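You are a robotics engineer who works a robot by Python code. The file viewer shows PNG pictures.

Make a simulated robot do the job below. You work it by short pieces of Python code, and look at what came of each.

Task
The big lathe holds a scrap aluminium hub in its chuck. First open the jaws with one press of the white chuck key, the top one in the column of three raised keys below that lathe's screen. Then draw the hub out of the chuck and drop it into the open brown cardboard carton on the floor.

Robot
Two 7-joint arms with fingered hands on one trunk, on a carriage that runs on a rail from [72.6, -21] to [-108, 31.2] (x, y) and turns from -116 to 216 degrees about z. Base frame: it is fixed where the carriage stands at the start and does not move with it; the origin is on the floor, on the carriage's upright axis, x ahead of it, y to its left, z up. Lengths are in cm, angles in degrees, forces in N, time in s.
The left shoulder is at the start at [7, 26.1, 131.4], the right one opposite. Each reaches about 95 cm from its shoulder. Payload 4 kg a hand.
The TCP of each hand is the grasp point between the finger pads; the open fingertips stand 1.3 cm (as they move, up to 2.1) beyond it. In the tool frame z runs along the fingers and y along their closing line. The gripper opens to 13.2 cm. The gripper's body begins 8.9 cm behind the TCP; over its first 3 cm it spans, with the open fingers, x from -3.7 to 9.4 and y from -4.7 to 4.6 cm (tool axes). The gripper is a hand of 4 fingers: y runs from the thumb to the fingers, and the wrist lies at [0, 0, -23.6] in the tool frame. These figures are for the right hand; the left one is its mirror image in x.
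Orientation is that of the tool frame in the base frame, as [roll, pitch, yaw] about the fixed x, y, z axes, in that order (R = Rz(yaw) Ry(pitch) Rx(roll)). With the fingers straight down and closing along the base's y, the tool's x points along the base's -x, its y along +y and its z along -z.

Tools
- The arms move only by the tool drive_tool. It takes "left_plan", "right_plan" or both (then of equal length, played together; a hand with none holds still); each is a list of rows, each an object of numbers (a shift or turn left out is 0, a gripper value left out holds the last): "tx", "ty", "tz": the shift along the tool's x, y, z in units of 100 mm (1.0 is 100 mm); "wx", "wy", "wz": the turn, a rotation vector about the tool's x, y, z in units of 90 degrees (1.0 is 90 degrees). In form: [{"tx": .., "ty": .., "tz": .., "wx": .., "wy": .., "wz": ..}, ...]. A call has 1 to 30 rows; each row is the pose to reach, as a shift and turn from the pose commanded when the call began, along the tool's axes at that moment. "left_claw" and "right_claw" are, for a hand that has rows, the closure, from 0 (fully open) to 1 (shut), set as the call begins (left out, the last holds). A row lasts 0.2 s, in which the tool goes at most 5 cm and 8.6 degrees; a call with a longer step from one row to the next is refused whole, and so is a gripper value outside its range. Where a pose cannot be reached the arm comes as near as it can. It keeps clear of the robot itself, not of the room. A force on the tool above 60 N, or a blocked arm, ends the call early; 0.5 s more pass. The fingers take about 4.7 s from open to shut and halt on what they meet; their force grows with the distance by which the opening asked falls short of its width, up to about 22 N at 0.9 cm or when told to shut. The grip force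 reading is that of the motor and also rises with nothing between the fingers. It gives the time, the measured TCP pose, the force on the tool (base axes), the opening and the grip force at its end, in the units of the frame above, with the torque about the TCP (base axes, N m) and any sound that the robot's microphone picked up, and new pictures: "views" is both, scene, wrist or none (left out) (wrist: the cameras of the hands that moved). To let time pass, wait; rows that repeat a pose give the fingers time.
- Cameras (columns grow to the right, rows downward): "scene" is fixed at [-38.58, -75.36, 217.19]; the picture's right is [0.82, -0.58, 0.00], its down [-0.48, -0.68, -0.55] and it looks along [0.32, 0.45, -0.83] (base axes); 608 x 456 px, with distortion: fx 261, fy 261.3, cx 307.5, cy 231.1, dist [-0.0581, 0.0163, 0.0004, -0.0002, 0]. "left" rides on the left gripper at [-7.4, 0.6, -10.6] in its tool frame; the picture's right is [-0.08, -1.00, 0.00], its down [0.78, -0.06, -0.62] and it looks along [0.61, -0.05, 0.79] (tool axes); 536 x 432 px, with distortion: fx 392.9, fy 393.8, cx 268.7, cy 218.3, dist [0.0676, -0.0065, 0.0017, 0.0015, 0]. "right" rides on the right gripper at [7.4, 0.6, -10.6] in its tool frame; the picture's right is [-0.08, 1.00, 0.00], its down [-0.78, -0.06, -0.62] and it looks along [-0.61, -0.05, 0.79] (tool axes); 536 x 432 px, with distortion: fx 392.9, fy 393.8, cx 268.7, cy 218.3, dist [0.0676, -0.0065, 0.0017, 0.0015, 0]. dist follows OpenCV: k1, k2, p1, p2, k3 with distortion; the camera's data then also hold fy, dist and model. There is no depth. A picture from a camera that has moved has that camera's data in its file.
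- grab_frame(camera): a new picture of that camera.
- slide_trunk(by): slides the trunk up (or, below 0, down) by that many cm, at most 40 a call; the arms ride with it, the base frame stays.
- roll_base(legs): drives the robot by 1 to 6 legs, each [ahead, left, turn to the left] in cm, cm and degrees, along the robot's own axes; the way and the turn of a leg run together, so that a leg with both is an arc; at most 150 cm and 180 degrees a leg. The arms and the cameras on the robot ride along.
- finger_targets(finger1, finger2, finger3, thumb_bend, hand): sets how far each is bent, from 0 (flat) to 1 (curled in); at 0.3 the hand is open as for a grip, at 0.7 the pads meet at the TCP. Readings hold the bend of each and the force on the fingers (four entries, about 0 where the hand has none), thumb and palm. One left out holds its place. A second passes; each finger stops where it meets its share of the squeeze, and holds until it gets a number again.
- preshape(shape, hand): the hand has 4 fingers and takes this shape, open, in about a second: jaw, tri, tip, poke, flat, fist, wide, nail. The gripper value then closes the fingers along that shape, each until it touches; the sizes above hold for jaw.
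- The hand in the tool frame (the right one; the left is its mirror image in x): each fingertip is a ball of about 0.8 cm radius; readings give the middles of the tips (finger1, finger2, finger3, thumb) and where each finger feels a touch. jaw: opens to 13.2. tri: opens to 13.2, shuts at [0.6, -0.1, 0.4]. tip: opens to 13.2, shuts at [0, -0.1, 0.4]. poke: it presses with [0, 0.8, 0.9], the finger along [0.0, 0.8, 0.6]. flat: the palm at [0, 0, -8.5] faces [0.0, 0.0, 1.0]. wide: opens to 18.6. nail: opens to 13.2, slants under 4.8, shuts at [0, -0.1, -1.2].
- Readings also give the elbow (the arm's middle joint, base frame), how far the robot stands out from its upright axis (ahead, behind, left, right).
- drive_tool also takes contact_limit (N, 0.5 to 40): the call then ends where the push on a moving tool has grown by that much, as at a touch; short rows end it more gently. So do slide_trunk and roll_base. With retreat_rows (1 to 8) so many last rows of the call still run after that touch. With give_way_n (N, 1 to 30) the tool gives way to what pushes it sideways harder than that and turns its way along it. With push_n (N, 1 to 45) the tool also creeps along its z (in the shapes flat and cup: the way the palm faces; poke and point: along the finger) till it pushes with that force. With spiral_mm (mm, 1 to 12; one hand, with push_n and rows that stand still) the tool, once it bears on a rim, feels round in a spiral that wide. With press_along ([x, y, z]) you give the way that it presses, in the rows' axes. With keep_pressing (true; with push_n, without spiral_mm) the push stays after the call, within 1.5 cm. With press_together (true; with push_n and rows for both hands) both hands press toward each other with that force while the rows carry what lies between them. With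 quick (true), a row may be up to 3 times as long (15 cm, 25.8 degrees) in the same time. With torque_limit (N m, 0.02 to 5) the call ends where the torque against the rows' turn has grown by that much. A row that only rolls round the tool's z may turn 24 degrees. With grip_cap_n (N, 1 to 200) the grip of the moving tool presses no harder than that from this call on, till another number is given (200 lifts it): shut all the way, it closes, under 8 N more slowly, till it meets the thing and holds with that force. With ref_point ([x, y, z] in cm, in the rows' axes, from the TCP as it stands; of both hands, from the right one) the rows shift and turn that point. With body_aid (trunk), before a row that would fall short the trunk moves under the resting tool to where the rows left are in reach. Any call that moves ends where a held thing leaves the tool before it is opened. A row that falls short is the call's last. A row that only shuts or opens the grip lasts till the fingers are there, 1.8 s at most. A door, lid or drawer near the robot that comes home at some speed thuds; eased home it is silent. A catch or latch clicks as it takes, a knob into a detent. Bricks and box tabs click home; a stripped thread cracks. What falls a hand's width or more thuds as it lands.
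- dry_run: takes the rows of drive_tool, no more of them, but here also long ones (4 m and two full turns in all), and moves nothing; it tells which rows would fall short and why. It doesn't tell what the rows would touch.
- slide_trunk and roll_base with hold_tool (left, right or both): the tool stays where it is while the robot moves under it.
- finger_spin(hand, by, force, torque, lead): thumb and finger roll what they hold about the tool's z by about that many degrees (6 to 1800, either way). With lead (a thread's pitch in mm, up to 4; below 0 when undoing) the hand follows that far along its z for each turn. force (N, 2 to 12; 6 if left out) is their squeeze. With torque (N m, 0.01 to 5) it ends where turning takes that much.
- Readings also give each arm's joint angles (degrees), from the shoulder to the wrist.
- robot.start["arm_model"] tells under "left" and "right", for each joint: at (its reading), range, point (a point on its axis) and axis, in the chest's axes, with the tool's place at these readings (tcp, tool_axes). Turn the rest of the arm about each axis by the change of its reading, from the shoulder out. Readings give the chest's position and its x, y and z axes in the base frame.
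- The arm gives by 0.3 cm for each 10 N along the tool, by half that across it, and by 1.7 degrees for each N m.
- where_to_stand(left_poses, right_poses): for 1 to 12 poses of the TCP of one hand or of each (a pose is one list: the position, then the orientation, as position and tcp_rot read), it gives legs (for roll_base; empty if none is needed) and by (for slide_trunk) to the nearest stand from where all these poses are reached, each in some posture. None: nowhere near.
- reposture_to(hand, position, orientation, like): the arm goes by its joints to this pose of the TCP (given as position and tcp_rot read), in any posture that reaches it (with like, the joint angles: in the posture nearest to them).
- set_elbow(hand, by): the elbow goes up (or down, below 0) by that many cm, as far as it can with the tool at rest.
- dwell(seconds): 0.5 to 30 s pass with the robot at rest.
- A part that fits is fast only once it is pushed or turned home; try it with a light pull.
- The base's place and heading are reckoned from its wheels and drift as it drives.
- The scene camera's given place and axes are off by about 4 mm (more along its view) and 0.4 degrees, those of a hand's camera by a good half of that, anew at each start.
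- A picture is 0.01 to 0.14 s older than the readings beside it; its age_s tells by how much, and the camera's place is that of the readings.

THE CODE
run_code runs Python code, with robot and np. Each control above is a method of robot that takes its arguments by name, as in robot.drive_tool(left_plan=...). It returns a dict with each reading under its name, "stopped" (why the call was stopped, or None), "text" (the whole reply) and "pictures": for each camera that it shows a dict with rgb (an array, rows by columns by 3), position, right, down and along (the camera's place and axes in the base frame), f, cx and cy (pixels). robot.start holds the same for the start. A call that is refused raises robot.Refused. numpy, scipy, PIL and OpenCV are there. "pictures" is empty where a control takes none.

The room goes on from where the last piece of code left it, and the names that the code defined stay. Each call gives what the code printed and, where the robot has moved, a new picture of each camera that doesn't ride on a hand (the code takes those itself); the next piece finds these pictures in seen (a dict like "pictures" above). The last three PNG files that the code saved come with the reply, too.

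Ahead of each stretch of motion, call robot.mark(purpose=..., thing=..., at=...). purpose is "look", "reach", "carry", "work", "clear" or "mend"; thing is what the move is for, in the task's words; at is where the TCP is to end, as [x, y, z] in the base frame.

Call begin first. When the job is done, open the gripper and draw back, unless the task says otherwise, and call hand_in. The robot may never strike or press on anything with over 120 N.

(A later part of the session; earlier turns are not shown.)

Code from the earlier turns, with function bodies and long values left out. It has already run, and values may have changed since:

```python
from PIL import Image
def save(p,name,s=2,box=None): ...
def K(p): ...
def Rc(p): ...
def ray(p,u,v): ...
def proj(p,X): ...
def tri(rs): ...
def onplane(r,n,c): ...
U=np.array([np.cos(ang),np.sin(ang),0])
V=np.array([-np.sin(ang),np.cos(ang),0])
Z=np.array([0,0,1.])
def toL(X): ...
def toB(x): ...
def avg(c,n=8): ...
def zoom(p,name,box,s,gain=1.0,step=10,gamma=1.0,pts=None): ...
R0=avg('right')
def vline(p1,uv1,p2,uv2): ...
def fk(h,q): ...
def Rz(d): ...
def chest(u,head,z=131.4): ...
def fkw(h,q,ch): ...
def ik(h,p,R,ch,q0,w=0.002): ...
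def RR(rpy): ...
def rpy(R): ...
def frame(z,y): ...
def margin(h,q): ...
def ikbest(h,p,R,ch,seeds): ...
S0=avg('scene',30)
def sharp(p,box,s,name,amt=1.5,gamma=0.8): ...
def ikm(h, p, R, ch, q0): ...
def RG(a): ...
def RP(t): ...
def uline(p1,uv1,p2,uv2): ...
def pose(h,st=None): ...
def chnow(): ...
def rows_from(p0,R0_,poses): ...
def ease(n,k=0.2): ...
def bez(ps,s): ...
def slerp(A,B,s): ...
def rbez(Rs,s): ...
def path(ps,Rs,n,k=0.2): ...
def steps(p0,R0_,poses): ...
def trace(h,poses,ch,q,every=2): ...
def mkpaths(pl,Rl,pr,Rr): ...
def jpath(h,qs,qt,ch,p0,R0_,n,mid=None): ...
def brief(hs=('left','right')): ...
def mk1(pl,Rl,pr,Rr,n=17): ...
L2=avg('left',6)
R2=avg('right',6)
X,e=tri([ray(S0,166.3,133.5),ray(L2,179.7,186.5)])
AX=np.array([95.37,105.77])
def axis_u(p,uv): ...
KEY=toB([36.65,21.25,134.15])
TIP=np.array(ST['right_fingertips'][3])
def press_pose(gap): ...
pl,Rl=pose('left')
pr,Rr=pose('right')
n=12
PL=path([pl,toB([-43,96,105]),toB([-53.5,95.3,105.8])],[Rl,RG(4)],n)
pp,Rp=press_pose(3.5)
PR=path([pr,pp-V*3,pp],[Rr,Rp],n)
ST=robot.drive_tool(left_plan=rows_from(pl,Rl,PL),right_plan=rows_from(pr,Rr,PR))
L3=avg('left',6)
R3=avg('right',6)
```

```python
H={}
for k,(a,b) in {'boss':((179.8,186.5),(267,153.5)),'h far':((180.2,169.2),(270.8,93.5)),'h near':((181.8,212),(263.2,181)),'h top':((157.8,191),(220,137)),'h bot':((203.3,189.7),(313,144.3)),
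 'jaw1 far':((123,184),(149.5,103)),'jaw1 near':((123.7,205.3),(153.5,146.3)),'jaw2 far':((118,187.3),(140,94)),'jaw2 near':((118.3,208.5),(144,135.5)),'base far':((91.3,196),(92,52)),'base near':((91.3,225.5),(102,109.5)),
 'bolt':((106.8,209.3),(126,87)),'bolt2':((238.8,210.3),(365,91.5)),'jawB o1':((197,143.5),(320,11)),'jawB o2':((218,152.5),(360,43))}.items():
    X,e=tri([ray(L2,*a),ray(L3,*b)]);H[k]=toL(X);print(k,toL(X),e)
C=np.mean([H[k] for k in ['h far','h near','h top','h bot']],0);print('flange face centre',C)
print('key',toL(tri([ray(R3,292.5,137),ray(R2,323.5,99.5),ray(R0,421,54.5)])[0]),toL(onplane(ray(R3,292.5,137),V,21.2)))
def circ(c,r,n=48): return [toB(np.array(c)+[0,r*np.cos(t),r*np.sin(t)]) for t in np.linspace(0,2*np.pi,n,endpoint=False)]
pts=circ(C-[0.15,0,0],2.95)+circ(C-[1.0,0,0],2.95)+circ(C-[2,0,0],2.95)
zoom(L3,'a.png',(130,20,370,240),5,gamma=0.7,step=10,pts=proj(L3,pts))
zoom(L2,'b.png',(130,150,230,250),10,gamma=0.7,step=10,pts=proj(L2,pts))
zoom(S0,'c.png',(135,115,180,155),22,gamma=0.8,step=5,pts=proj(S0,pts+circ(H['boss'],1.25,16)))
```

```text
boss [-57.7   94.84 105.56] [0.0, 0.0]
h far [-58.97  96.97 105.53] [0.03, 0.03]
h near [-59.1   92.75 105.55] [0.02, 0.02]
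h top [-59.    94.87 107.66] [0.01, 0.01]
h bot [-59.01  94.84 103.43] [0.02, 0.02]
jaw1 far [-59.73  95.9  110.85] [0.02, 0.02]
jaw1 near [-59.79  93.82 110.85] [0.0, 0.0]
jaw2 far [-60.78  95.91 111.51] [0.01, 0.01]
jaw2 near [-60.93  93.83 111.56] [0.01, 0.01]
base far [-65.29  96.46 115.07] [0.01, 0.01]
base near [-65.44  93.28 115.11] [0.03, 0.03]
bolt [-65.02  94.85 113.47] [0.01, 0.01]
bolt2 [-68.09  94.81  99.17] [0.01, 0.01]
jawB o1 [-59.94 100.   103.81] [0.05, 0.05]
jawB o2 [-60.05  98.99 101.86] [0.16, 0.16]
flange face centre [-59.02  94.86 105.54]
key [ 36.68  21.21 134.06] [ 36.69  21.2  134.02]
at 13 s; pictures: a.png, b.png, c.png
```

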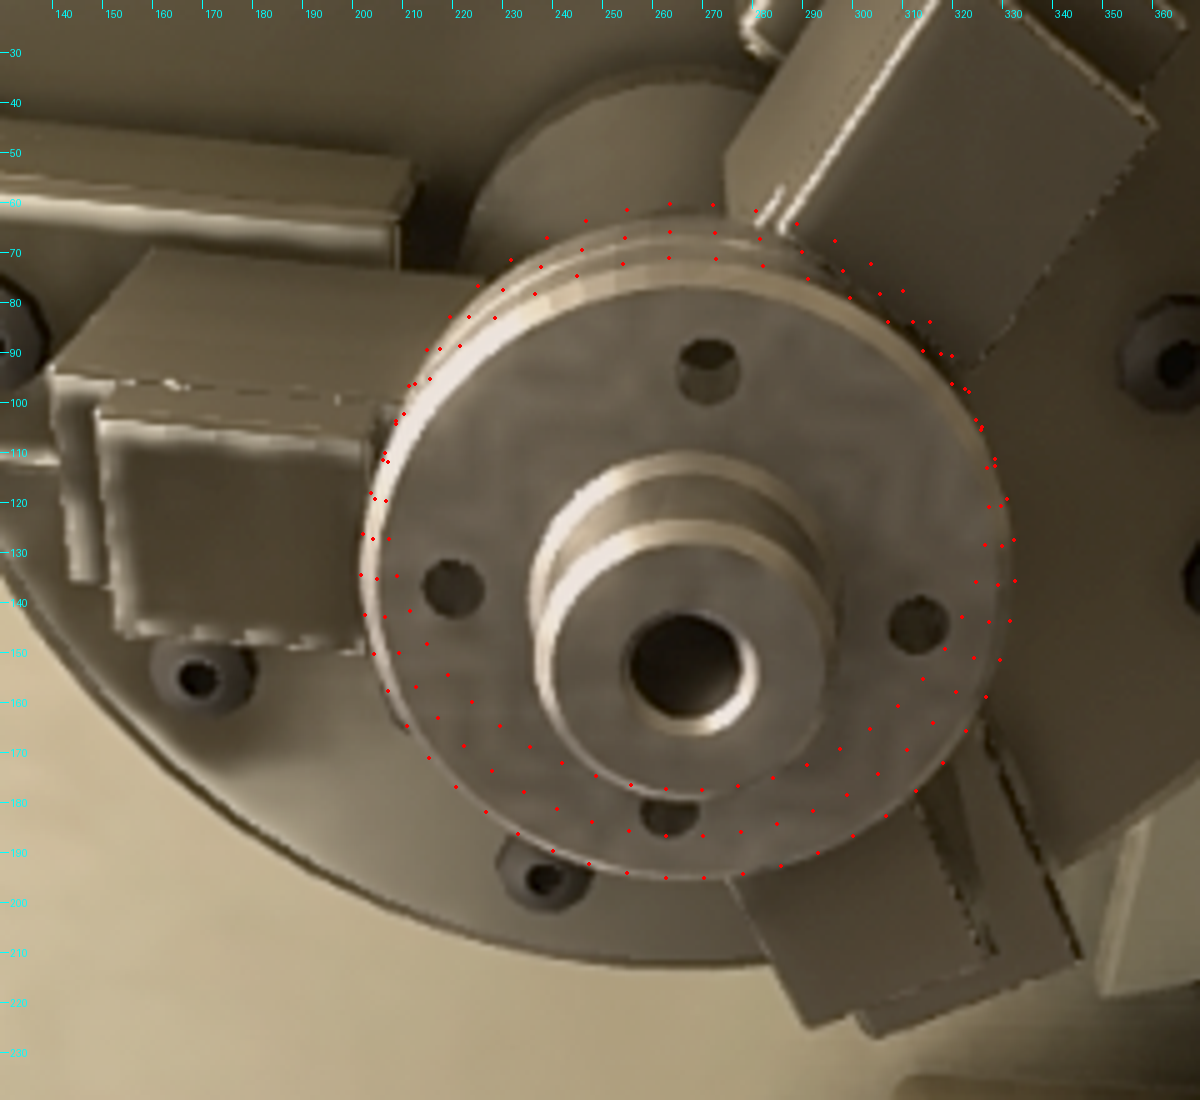

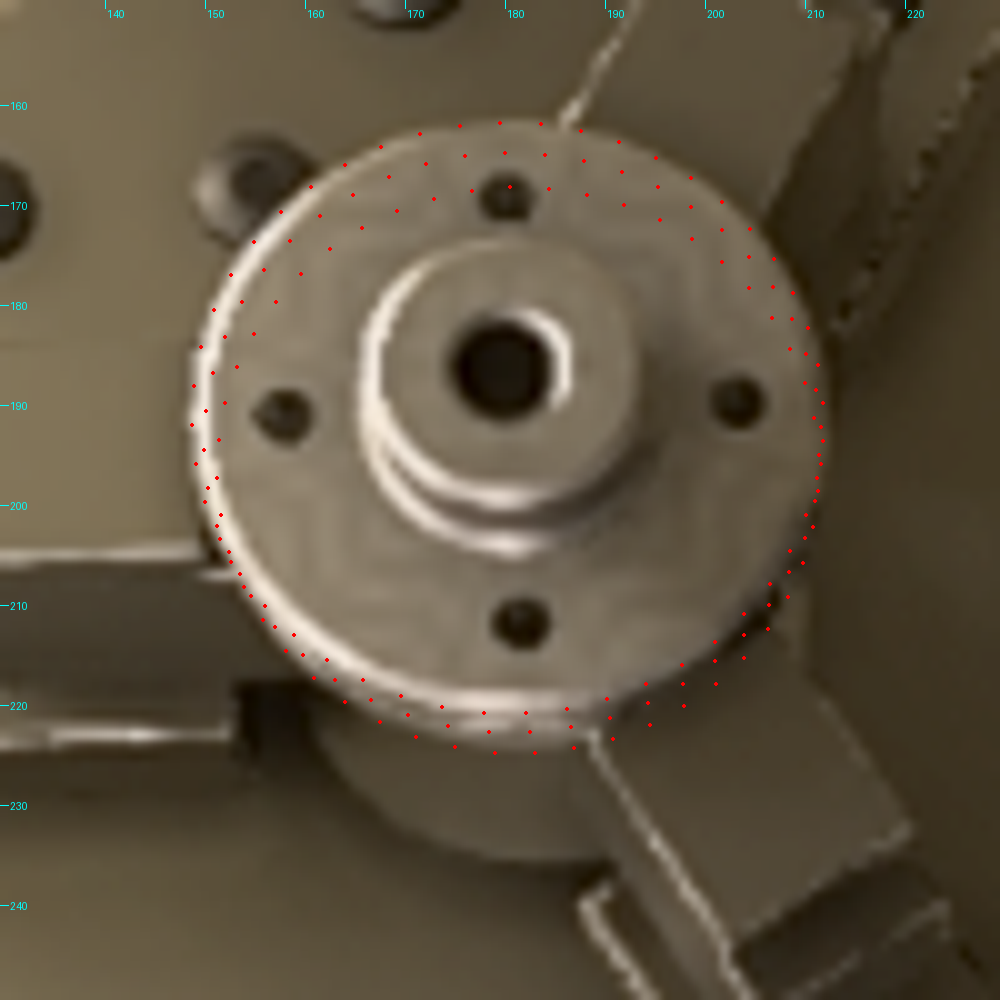

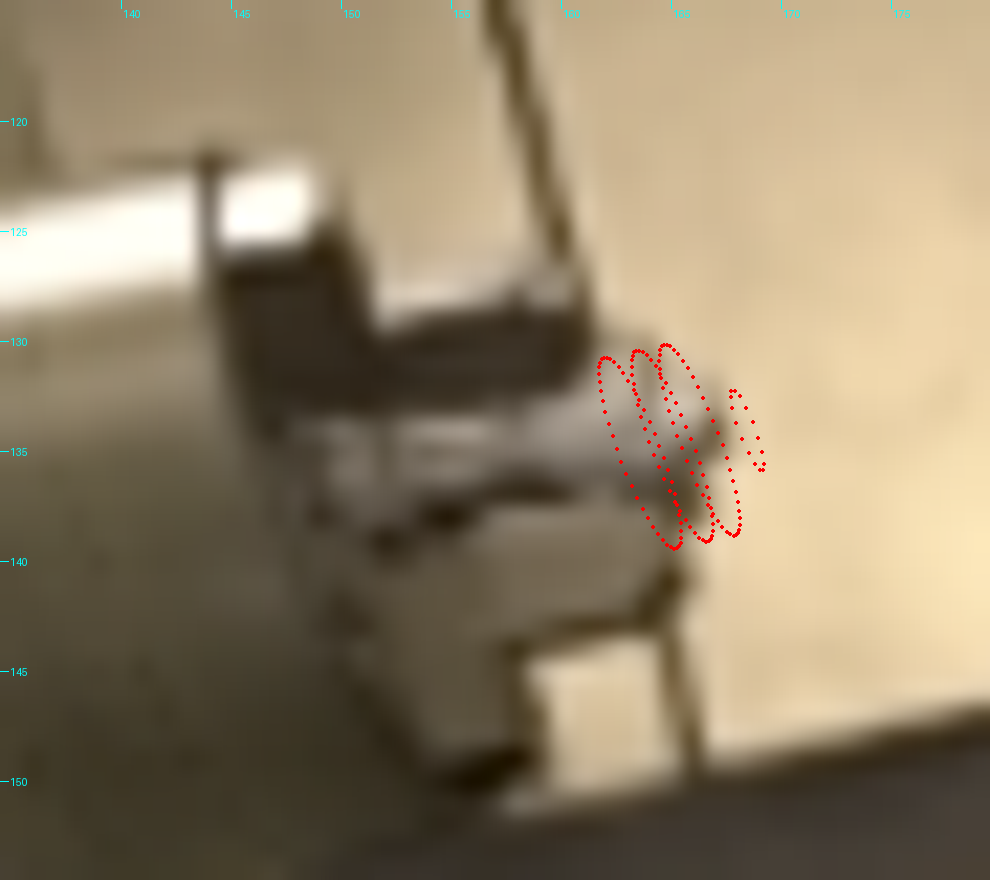

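```python
robot.mark(purpose='reach',thing='scrap aluminium hub',at=[float(x) for x in toB([-58.5,94.8,105.2])])
ST=robot.finger_targets(finger1=0.47,finger3=0.47,thumb_bend=0.47,hand='left');brief(['left'])
print(ST['left_fingertips'],ST['left_bend'],ST['left_finger forces'])
L4=avg('left',6)
def tipsW(h):
    p,R=pose(h);return np.array([p+R@np.array(t) for t in ST[h+'_fingertips']])
def ballpts(p,c,r=0.8,n=24):
    d=c-np.array(p['position']);d/=np.linalg.norm(d);a=np.cross(d,Z);a/=np.linalg.norm(a);b=np.cross(d,a)
    return [c+r*(a*np.cos(t)+b*np.sin(t)) for t in np.linspace(0,2*np.pi,n,endpoint=False)]
print([toL(t) for t in tipsW('left')])
zoom(L4,'a.png',(60,40,460,320),3,gamma=0.6,step=20,pts=proj(L4,sum([ballpts(L4,c) for c in tipsW('left')],[])+circ(C-[0.15,0,0],2.95)))
```

```text
t 14.2 stopped None {}
left L [-53.37  95.25 105.6 ] [90.1, 0.2, -110.1] F(L) [-0.25  0.14  1.  ] T [0.01, 0.03, 0.03] gap 11.66 gf 0.0 q [-20.7, 74.4, 11.2, 44.0, 3.3, -109.2, 108.7] el [-39.77  61.52 109.81]
chest [-29.01  -0.05 119.56]
[[-2.28, 5.79, 0.64], [-0.01, 7.28, 0.53], [2.22, 5.85, 0.67], [-0.03, -7.05, 0.44]] [0.39, 0.3, 0.39, 0.32] [0.0, 0.1, 0.0, 0.0, 0.1, 0.1]
[array([-53.86,  97.55, 111.4 ]), array([-53.91,  95.27, 112.88]), array([-54.2 ,  93.06, 111.44]), array([-53.79,  95.33,  98.55])]
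at 14 s; pictures: scene, a.png
```

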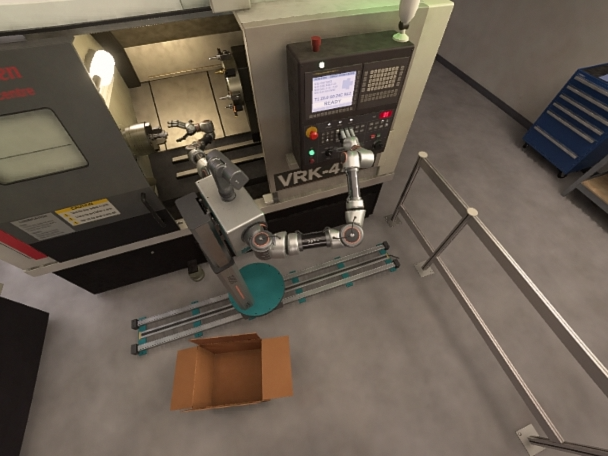

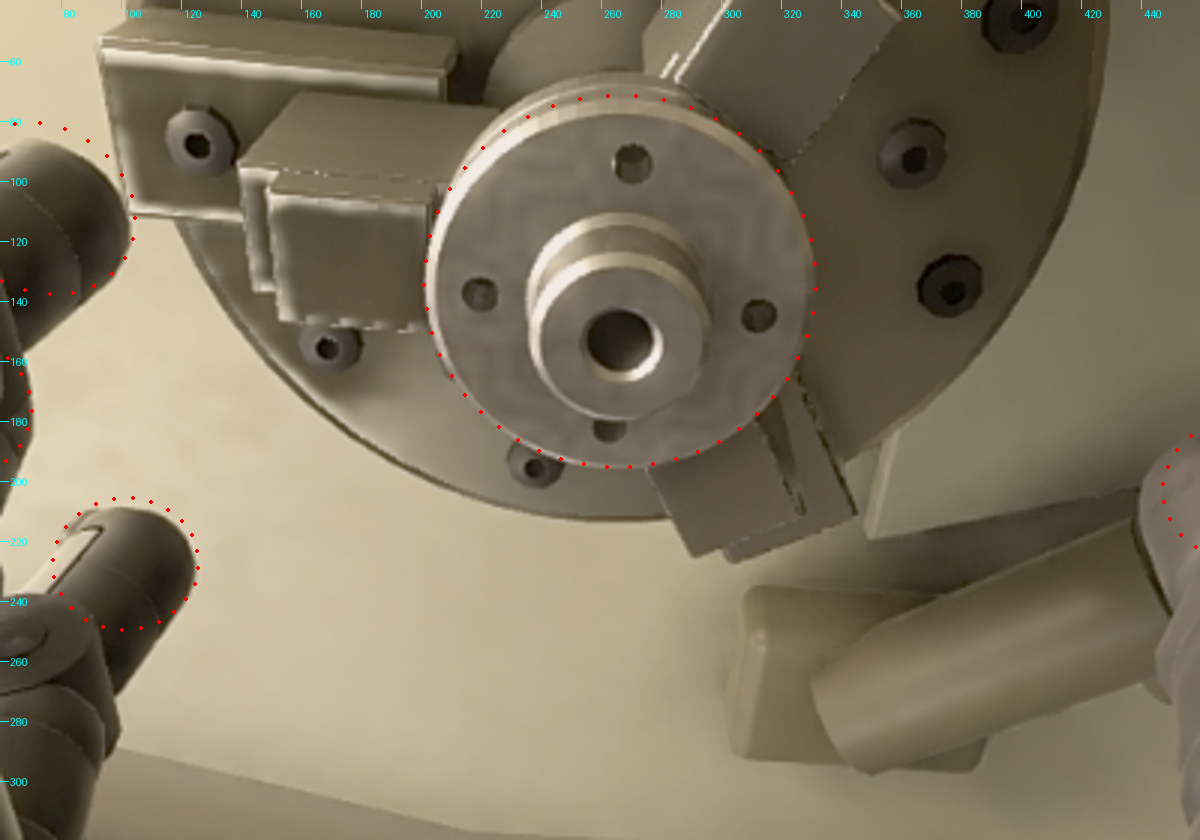

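```python
r=robot.grab_frame(camera='left');print(r['text'])
L4=avg('left',4)
pl,Rl=pose('left')
print(robot.dry_run(left_plan=[dict(tz=0.0)])['text'])
zoom(L4,'a.png',(60,40,460,320),3,gamma=0.6,step=20,pts=proj(L4,circ(C-[0.15,0,0],2.95)))
```

```text
taken
every row is in reach
left fingertips at the last pose, as now bent (base frame): [[-24.7, 108.7, 111.4], [-25.3, 106.5, 113.0], [-26.3, 104.4, 111.4], [-25.2, 106.4, 98.5]]
at 14 s; pictures: scene, a.png
```

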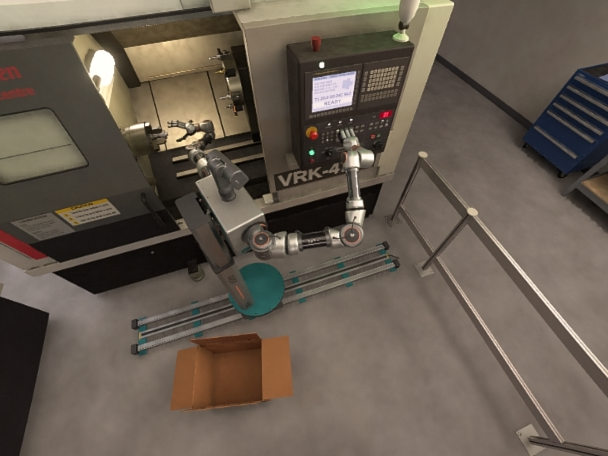

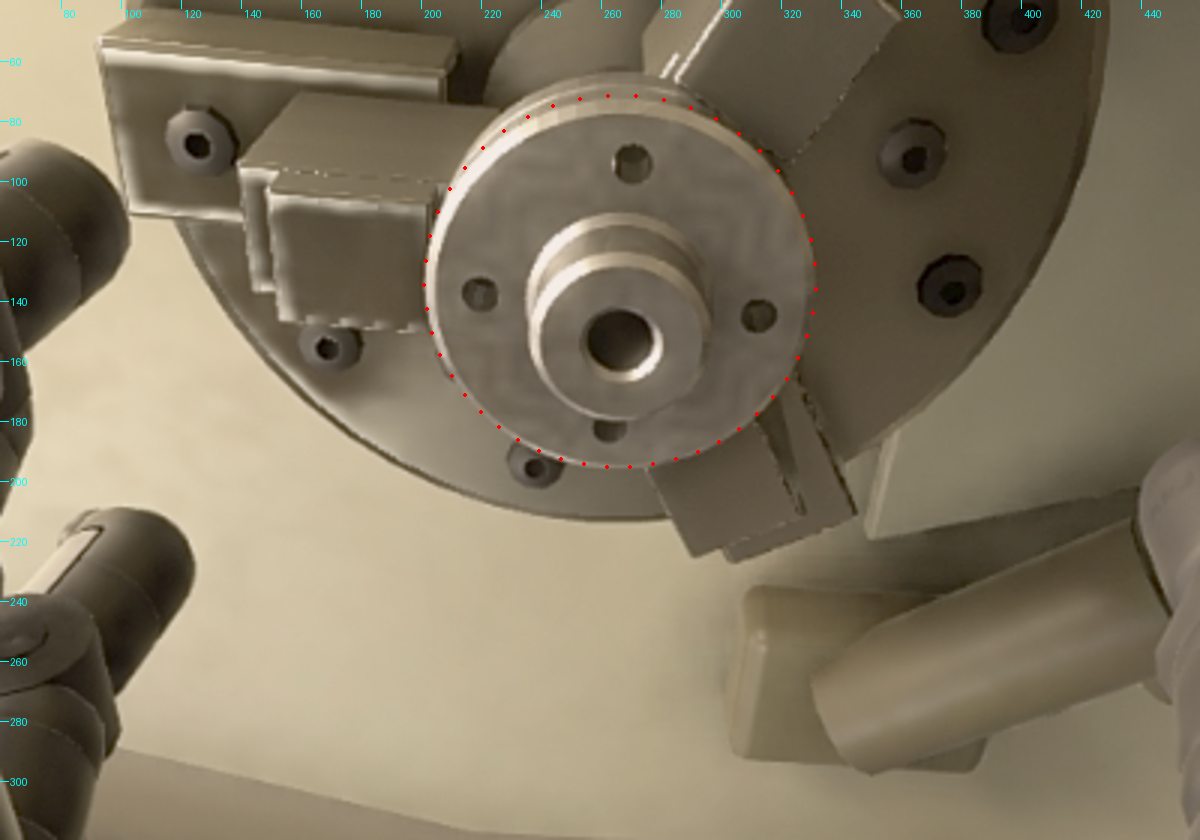

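```python
pl,Rl=pose('left')
tgt=toB([-58.85,94.83,105.3])
PL=path([pl,tgt+2.5*U,tgt],[Rl,RG(1.5)],8)
ST=robot.drive_tool(left_plan=rows_from(pl,Rl,PL),contact_limit=6);brief(['left'])
print(ST['left_fingertips'],ST['left_bend'],ST['left_finger forces'])
print([toL(t) for t in tipsW('left')])
L5=avg('left',6)
zoom(L5,'a.png',(60,40,460,320),3,gamma=0.6,step=20,pts=proj(L5,sum([ballpts(L5,c) for c in tipsW('left')],[])+circ(C-[0.15,0,0],2.95)))
```

```text
t 17.0 stopped None {}
left L [-58.86  94.64 105.36] [90.2, 0.2, -107.4] F(L) [-0.15  0.89 -0.9 ] T [0.0, 0.0, -0.06] gap 8.15 gf 0.1 q [-26.1, 73.0, 18.2, 38.2, 2.1, -104.2, 108.1] el [-40.98  60.95 109.46]
chest [-29.01  -0.05 119.56]
[[-2.27, 4.58, 0.46], [-0.01, 7.28, 0.53], [2.25, 4.66, 0.49], [0.02, -4.69, 0.47]] [0.47, 0.3, 0.47, 0.44] [0.0, 0.0, 0.1, 0.1, 0.0, 0.0]
[array([-59.29,  96.9 , 109.95]), array([-59.42,  94.63, 112.64]), array([-59.42,  92.38, 110.01]), array([-59.32,  94.64, 100.67])]
at 17 s; pictures: scene, a.png
```

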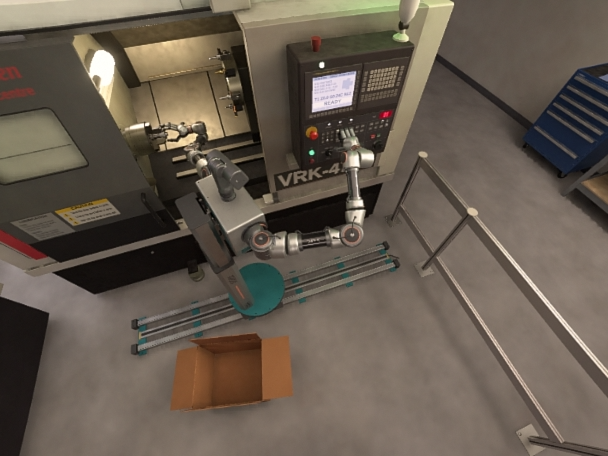

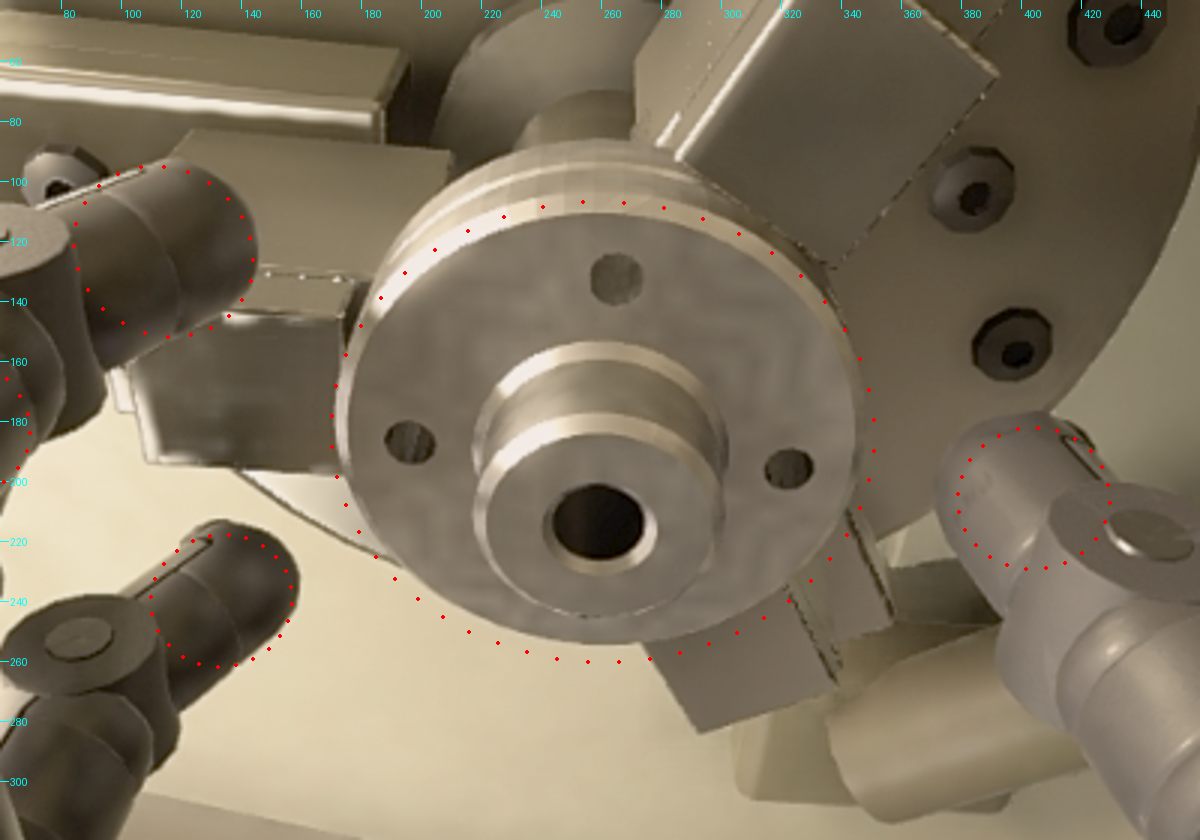

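```python
obs={'h far':((180.2,169.2),(270.8,93.5),(265,132.5)),'h top':((157.8,191),(220,137),(196,187)),'h bot':((203.3,189.7),(313,144.3),(322.5,196)),'boss':((179.8,186.5),(267,153.5),(259.3,215.5))}
for k,(a,b,c) in obs.items():
    print(k,toL(tri([ray(L2,*a),ray(L5,*c)])[0]),toL(tri([ray(L3,*b),ray(L5,*c)])[0]),H[k])
for u in [-58.8,-59.0,-59.2,-59.4]:
    a,b,c=[toL(onplane(ray(L5,*obs[k][2]),U,u)) for k in ['h top','h bot','h far']];print(u,(a+b)/2,np.linalg.norm(a-b),c)
for r_ in [0.9,1.1,1.3,1.5]: print('shank end',r_,toL(onplane(ray(L5,262,69.5),V,94.9+r_)))
for r_ in [2.4,2.5,2.6,2.7]: print('body end',r_,toL(onplane(ray(L5,262,86),V,94.9+r_)))
print('rim back',toL(onplane(ray(L5,262,95),V,94.9+2.95)),'rim front',toL(onplane(ray(L5,262,104),V,94.9+2.95)))
print('jaw inner',toL(onplane(ray(L5,175,144),U,-60.0)),toL(onplane(ray(L5,209,90),V,95.95)))
zoom(L5,'a.png',(150,30,370,170),5.5,gamma=0.6,step=10)
```

```text
h far [-59.17  97.04 105.53] [-59.98  96.67 105.53] [-58.97  96.97 105.53]
h top [-59.23  94.94 107.67] [-59.92  94.49 107.76] [-59.    94.87 107.66]
h bot [-59.23  94.9  103.45] [-59.93  94.45 103.32] [-59.01  94.84 103.43]
boss [-57.92  94.91 105.57] [-58.52  94.46 105.54] [-57.7   94.84 105.56]
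-58.8 [-58.8   95.2  105.59] 4.017380557871911 [-58.8   97.2  105.57]
-59.0 [-59.    95.07 105.58] 4.0939428064186005 [-59.    97.11 105.56]
-59.2 [-59.2   94.94 105.58] 4.170505054965291 [-59.2   97.02 105.56]
-59.4 [-59.4   94.81 105.57] 4.247067303511996 [-59.4   96.93 105.55]
shank end 0.9 [-69.55  95.8  105.64]
shank end 1.1 [-68.87  96.   105.65]
shank end 1.3 [-68.18  96.2  105.66]
shank end 1.5 [-67.49  96.4  105.66]
body end 2.4 [-62.45  97.3  105.69]
body end 2.5 [-62.15  97.4  105.69]
body end 2.6 [-61.85  97.5  105.7 ]
body end 2.7 [-61.55  97.6  105.7 ]
rim back [-59.99  97.85 105.71] rim front [-59.26  97.85 105.7 ]
jaw inner [-60.    96.04 108.41] [-65.48  95.95 107.93]
at 17 s; pictures: a.png
```

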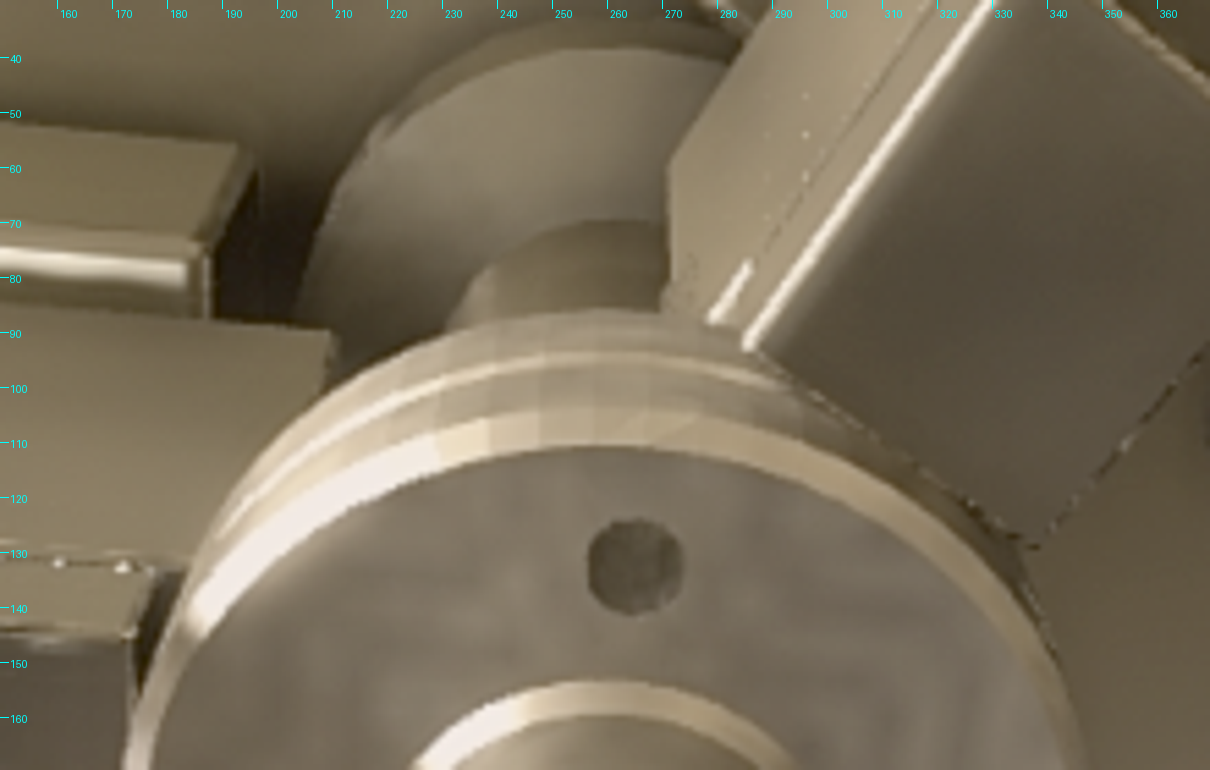

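```python
pl,Rl=pose('left')
C=np.array([-59.3,94.88,105.57])
tgt=toB([-59.85,94.9,105.15])
robot.mark(purpose='reach',thing='scrap aluminium hub',at=[float(x) for x in tgt])
PL=path([pl,tgt],[Rl,Rl],3)
ST=robot.drive_tool(left_plan=rows_from(pl,Rl,PL),contact_limit=6);brief(['left'])
def fing():
    print(ST['left_fingertips'],ST['left_bend'],ST['left_finger forces'],{k:v for k,v in ST.items() if 'touch' in k})
    print([toL(t) for t in tipsW('left')])
fing()
err=toL(ST['left_position'])-toL(tgt);print(err)
if not ST['stopped'] and np.abs(err).max()<0.25:
    ST=robot.finger_targets(finger1=0.7,finger3=0.7,thumb_bend=0.7,hand='left');brief(['left']);fing()
L6=avg('left',4)
zoom(L6,'a.png',(60,40,460,320),3,gamma=0.6,step=20,pts=proj(L6,sum([ballpts(L6,c) for c in tipsW('left')],[])+circ(C-[0.15,0,0],2.85)))
```

```text
t 17.9 stopped None {}
left L [-59.86  95.04 105.09] [90.2, 0.2, -107.4] F(L) [-0.19 -0.06  0.  ] T [0.02, -0.02, -0.02] gap 8.15 gf 0.1 q [-24.6, 73.3, 15.7, 35.6, 3.1, -102.1, 108.5] el [-40.61  61.   109.27]
chest [-29.01  -0.05 119.56]
[[-2.27, 4.58, 0.46], [-0.01, 7.28, 0.53], [2.25, 4.66, 0.49], [0.02, -4.69, 0.47]] [0.47, 0.3, 0.47, 0.44] [0.1, 0.0, 0.0, 0.1, 0.0, 0.0] {}
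[array([-60.29,  97.3 , 109.68]), array([-60.42,  95.03, 112.37]), array([-60.42,  92.78, 109.74]), array([-60.32,  95.04, 100.4 ])]
[-0.01  0.14 -0.06]
t 19.1 stopped None {}
left L [-59.63  95.06 104.8 ] [90.3, 0.1, -107.4] F(L) [ 4.27 -0.74  0.  ] T [0.05, 0.05, 0.01] gap 5.23 gf 12.5 q [-24.8, 73.2, 16.1, 35.9, 3.0, -102.2, 108.5] el [-40.63  61.17 109.21]
chest [-28.97   0.03 119.58]
[[-2.32, 3.3, 0.88], [-0.01, 7.28, 0.53], [2.26, 3.45, 0.88], [-0.01, -3.01, 0.69]] [0.54, 0.3, 0.53, 0.62] [4.7, 0.0, 5.0, 0.1, 15.6, 0.1] {'left_touch': [[-1.86, 2.81, 0.88], None, [1.98, 2.96, 0.94], [0.15, -2.4, 0.66]]}
[array([-60.48,  97.39, 108.1 ]), array([-60.2 ,  95.07, 112.08]), array([-60.58,  92.82, 108.24]), array([-60.3 ,  95.09, 101.79])]
at 19 s; pictures: scene, a.png
```

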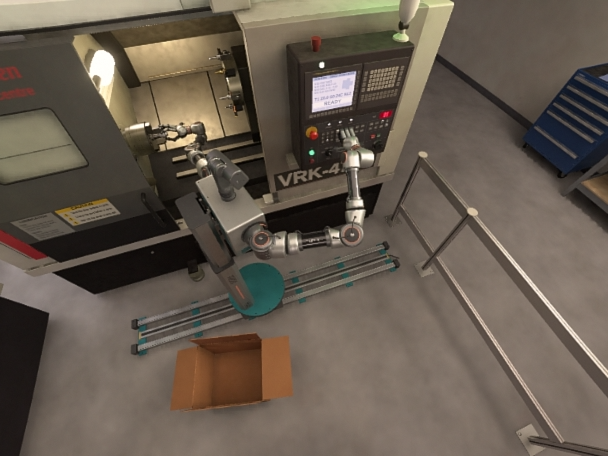

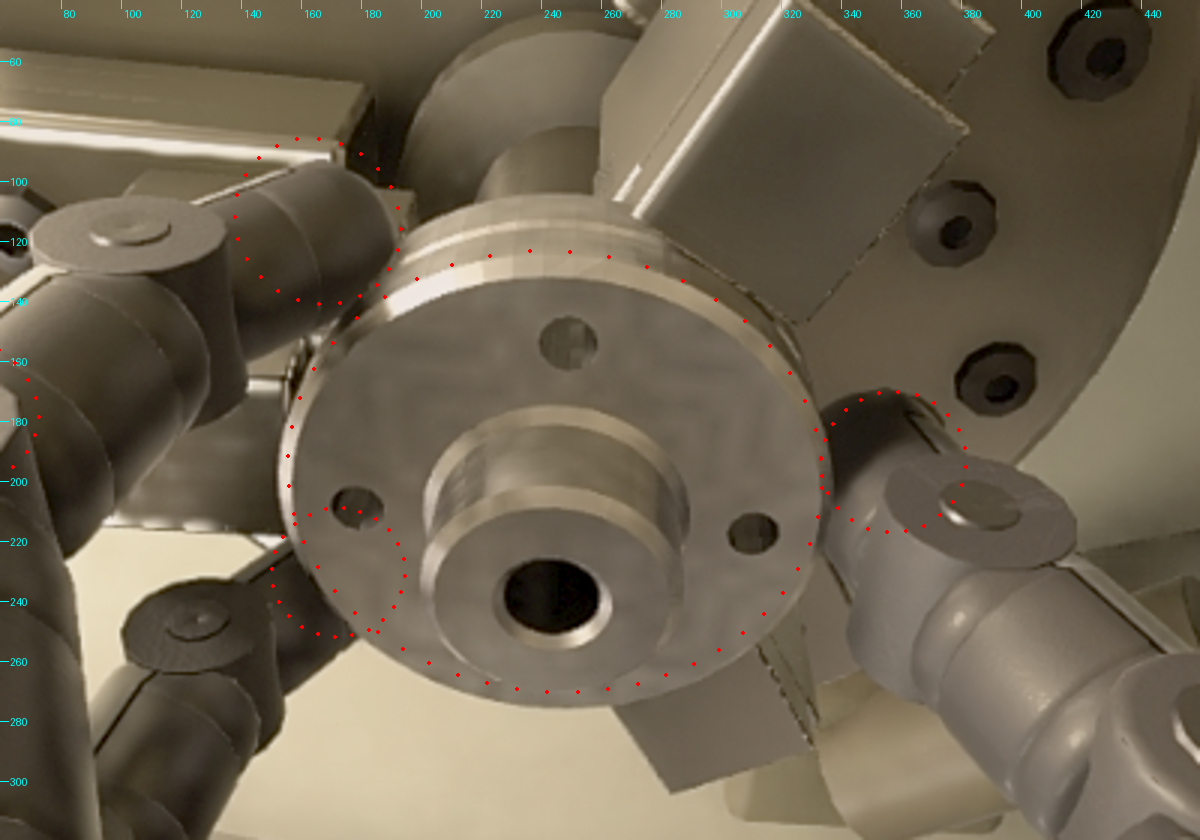

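```python
KEY=toB([36.68,21.2,134.1]);TIP=np.array(ST['right_fingertips'][3]);print(TIP)
pr,Rr=pose('right')
Sb=avg('scene',6)
gaps=[3.0,2.5,2.0,1.5,1.05,0.7,0.45,0.25,0.1,-0.05,-0.2,-0.35,-0.5,-0.65,-0.8, 0.2,1.8,3.6,5.0]
PR=[press_pose(g) for g in gaps]
robot.mark(purpose='work',thing='white chuck key',at=[float(x) for x in press_pose(-0.4)[0]])
ST=robot.drive_tool(right_plan=rows_from(pr,Rr,PR),contact_limit=7,retreat_rows=4)
print(ST['text'])
L7=avg('left',4);R7=avg('right',3);Sa=avg('scene',6)
zoom(L7,'a.png',(60,40,460,320),3,gamma=0.6,step=20)
zoom(R7,'b.png',(0,0,536,432),1.5,gamma=0.6,step=50)
Image.fromarray(np.hstack([Sb['rgb'][20:180,290:430],Sa['rgb'][20:180,290:430]])).resize((1400,800),Image.LANCZOS).save('c.png')
```

```text
[0.02 0.14 0.36]
clock: 24.4
left_position: [-30.94, 107.76, 104.8]
left_tcp_rot: [90.2, 0.2, -107.4]
left_force: [2.8, -1.0, -0.6]
left_ft_torque: [-0.01, 0.02, -0.04]
left_finger_gap: 5.2
left_grasp_force: 13.5
left_shape: fingers
left_bend: [0.53, 0.3, 0.53, 0.62]
left_finger forces: [6.2, 0.0, 6.5, 0.0, 14.3, 0.1]
left_fingertips: [[-2.3, 3.35, 0.91], [-0.01, 7.28, 0.53], [2.34, 3.52, 0.9], [0.01, -2.9, 0.65]]
left_touch: [[-1.99, 2.96, 0.88], -, [2.02, 3.09, 0.89], [0.12, -2.17, 0.69]]
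left_joint angles: [-24.4, 73.2, 15.5, 35.7, 3.1, -102.2, 108.6]
left_elbow: [-21.81, 70.15, 109.35]
right_position: [39.07, 3.5, 134.24]
right_tcp_rot: [102.2, 0.0, 163.8]
right_force: [-0.3, 1.2, 0.6]
right_ft_torque: [-0.02, -0.02, 0.03]
right_finger_gap: 0.0
right_grasp_force: 0.1
right_shape: poke
right_bend: [0.81, 0.8, 0.81, 0.34]
right_finger forces: [0.0, 0.0, 0.1, 0.0, 0.0, 0.0]
right_fingertips: [[2.32, 1.04, -3.31], [0.0, 1.24, -3.25], [-2.26, 1.07, -3.36], [0.02, 0.14, 0.36]]
right_joint angles: [92.3, 37.2, -57.6, 94.7, 114.6, -47.6, -16.3]
right_elbow: [10.11, -38.54, 122.47]
right joints allow a turn about the tool's z of: [220.0, -160.0]
a touch in row 14; it went on from row 16
trunk travel left (down, up): [-67.3, 26.7]
robot x, y, heading: [-28.12, 8.06, -0.1]
stands out: [124.2, 103.7, 105.6, 54.9]
chest position: [-27.86, 8.14, 119.54]
chest axes: [[1.0, -0.0026, -0.0003], [0.0026, 1.0, -0.0002], [0.0003, 0.0002, 1.0]]
heard: click
at 24 s; pictures: scene, a.png, b.png, c.png
```

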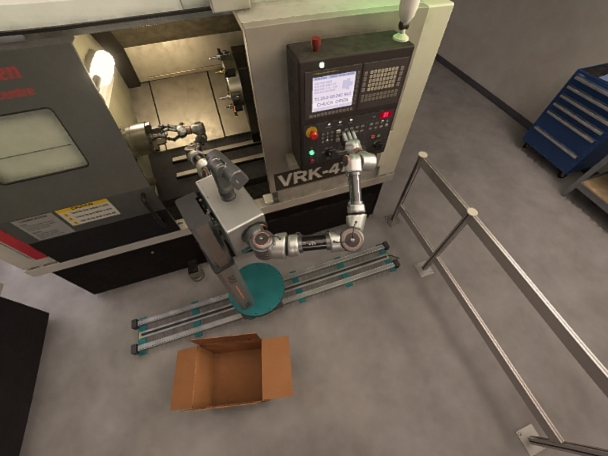

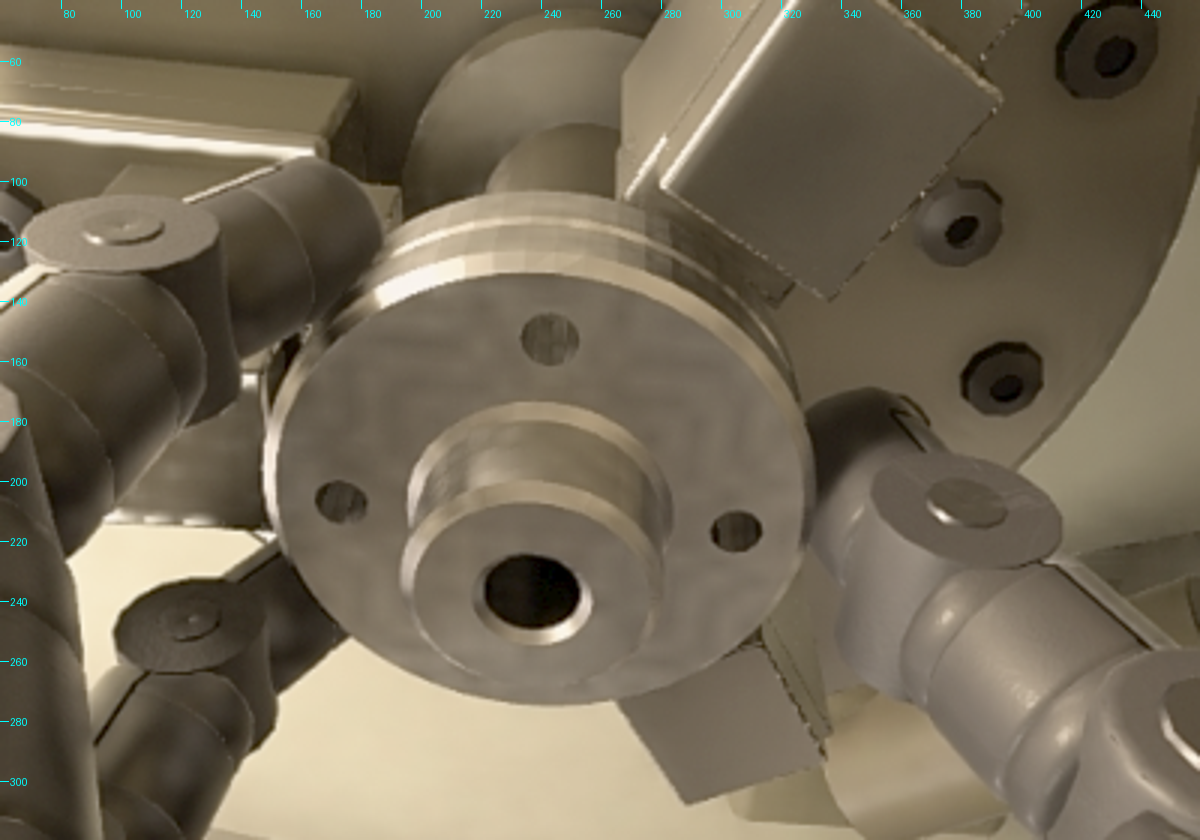

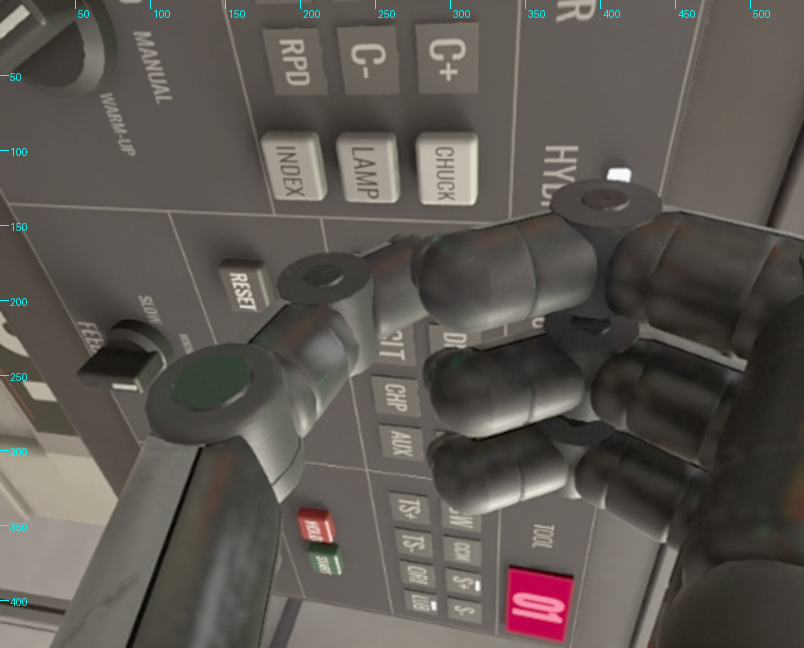

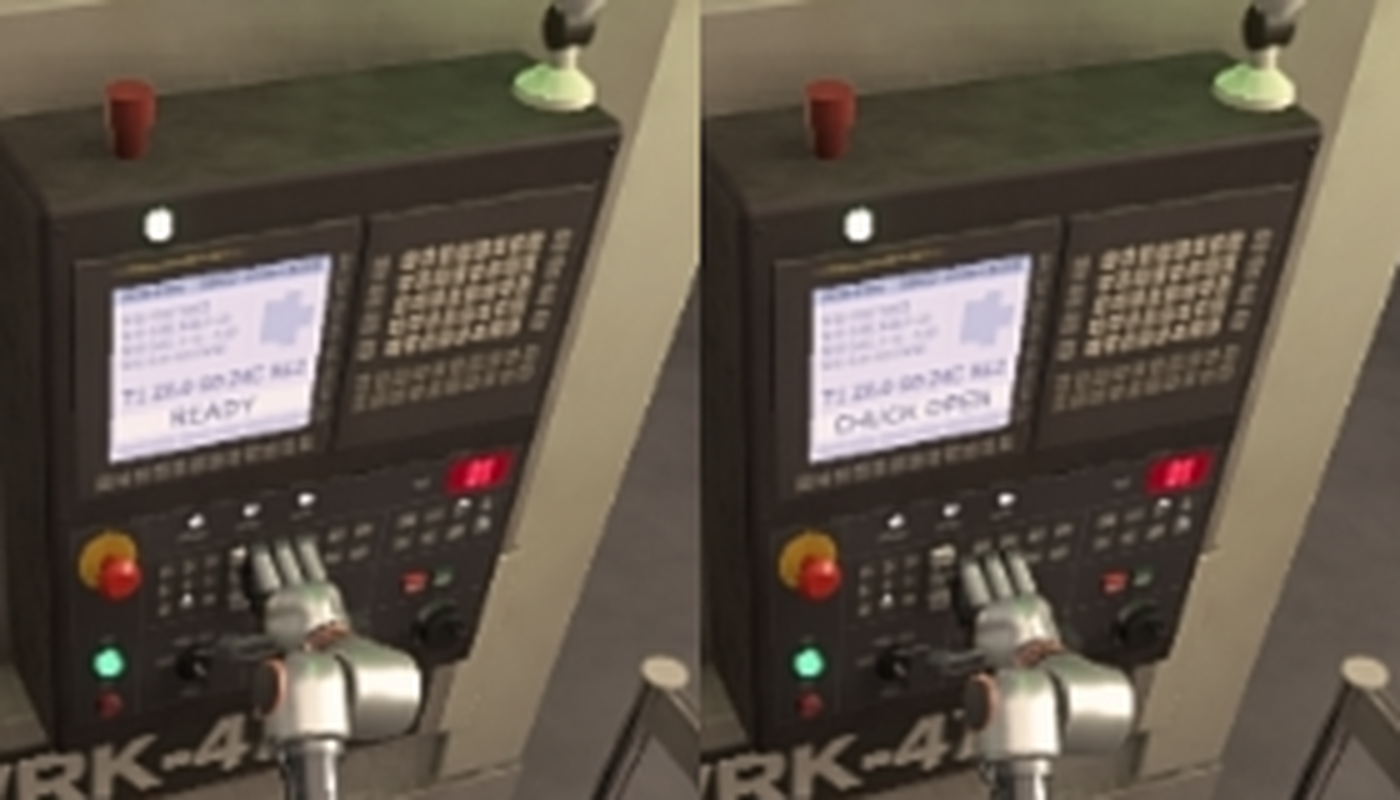

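```python
pl,Rl=pose('left')
ds=[0.15,0.4,0.7,1.1,1.55,2.05,2.55,3.05,3.55,4.05,4.55,5.0]
PL=[(pl+U*d-Z*0.1*min(1,d/0.7),Rl) for d in ds]
robot.mark(purpose='work',thing='scrap aluminium hub',at=[float(x) for x in PL[-1][0]])
ST=robot.drive_tool(left_plan=rows_from(pl,Rl,PL),contact_limit=12);brief(['left']);fing()
print([l for l in ST['text'].split('\n') if not l.startswith(('left_','right_'))])
L8=avg('left',4);Sa=avg('scene',6)
zoom(L8,'a.png',(60,0,460,320),3,gamma=0.6,step=20)
zoom(Sa,'b.png',(110,80,270,200),7,gamma=0.7,step=20)
```

```text
t 27.2 stopped None {}
left L [-54.81  94.96 104.88] [90.3, 0.2, -107.4] F(L) [ 0.03 -0.1  -0.2 ] T [0.0, -0.02, -0.01] gap 5.18 gf 13.1 q [-13.9, 74.1, 5.1, 38.0, 3.6, -107.4, 108.9] el [-38.72  61.78 109.12]
chest [-29.05   0.1  119.54]
[[-2.3, 3.35, 0.91], [-0.01, 7.28, 0.53], [2.34, 3.52, 0.9], [0.01, -2.9, 0.65]] [0.53, 0.3, 0.53, 0.62] [6.1, 0.1, 6.5, 0.0, 14.1, 0.1] {'left_touch': [[-1.99, 2.91, 0.9], None, [1.89, 3.1, 0.89], [0.14, -2.2, 0.71]]}
[array([-55.69,  97.27, 108.23]), array([-55.38,  94.96, 112.16]), array([-55.78,  92.63, 108.39]), array([-55.45,  94.98, 101.98])]
['clock: 27.2', "left joints allow a turn about the tool's z of: [290.0, -70.0]", 'trunk travel left (down, up): [-67.3, 26.7]', 'robot x, y, heading: [-28.12, 8.06, -0.1]', 'stands out: [124.2, 103.7, 104.3, 54.9]', 'chest position: [-27.88, 8.16, 119.54]', 'chest axes: [[1.0, -0.0026, -0.0001], [0.0026, 1.0, -0.0004], [0.0001, 0.0004, 1.0]]']
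at 27 s; pictures: scene, a.png, b.png
```

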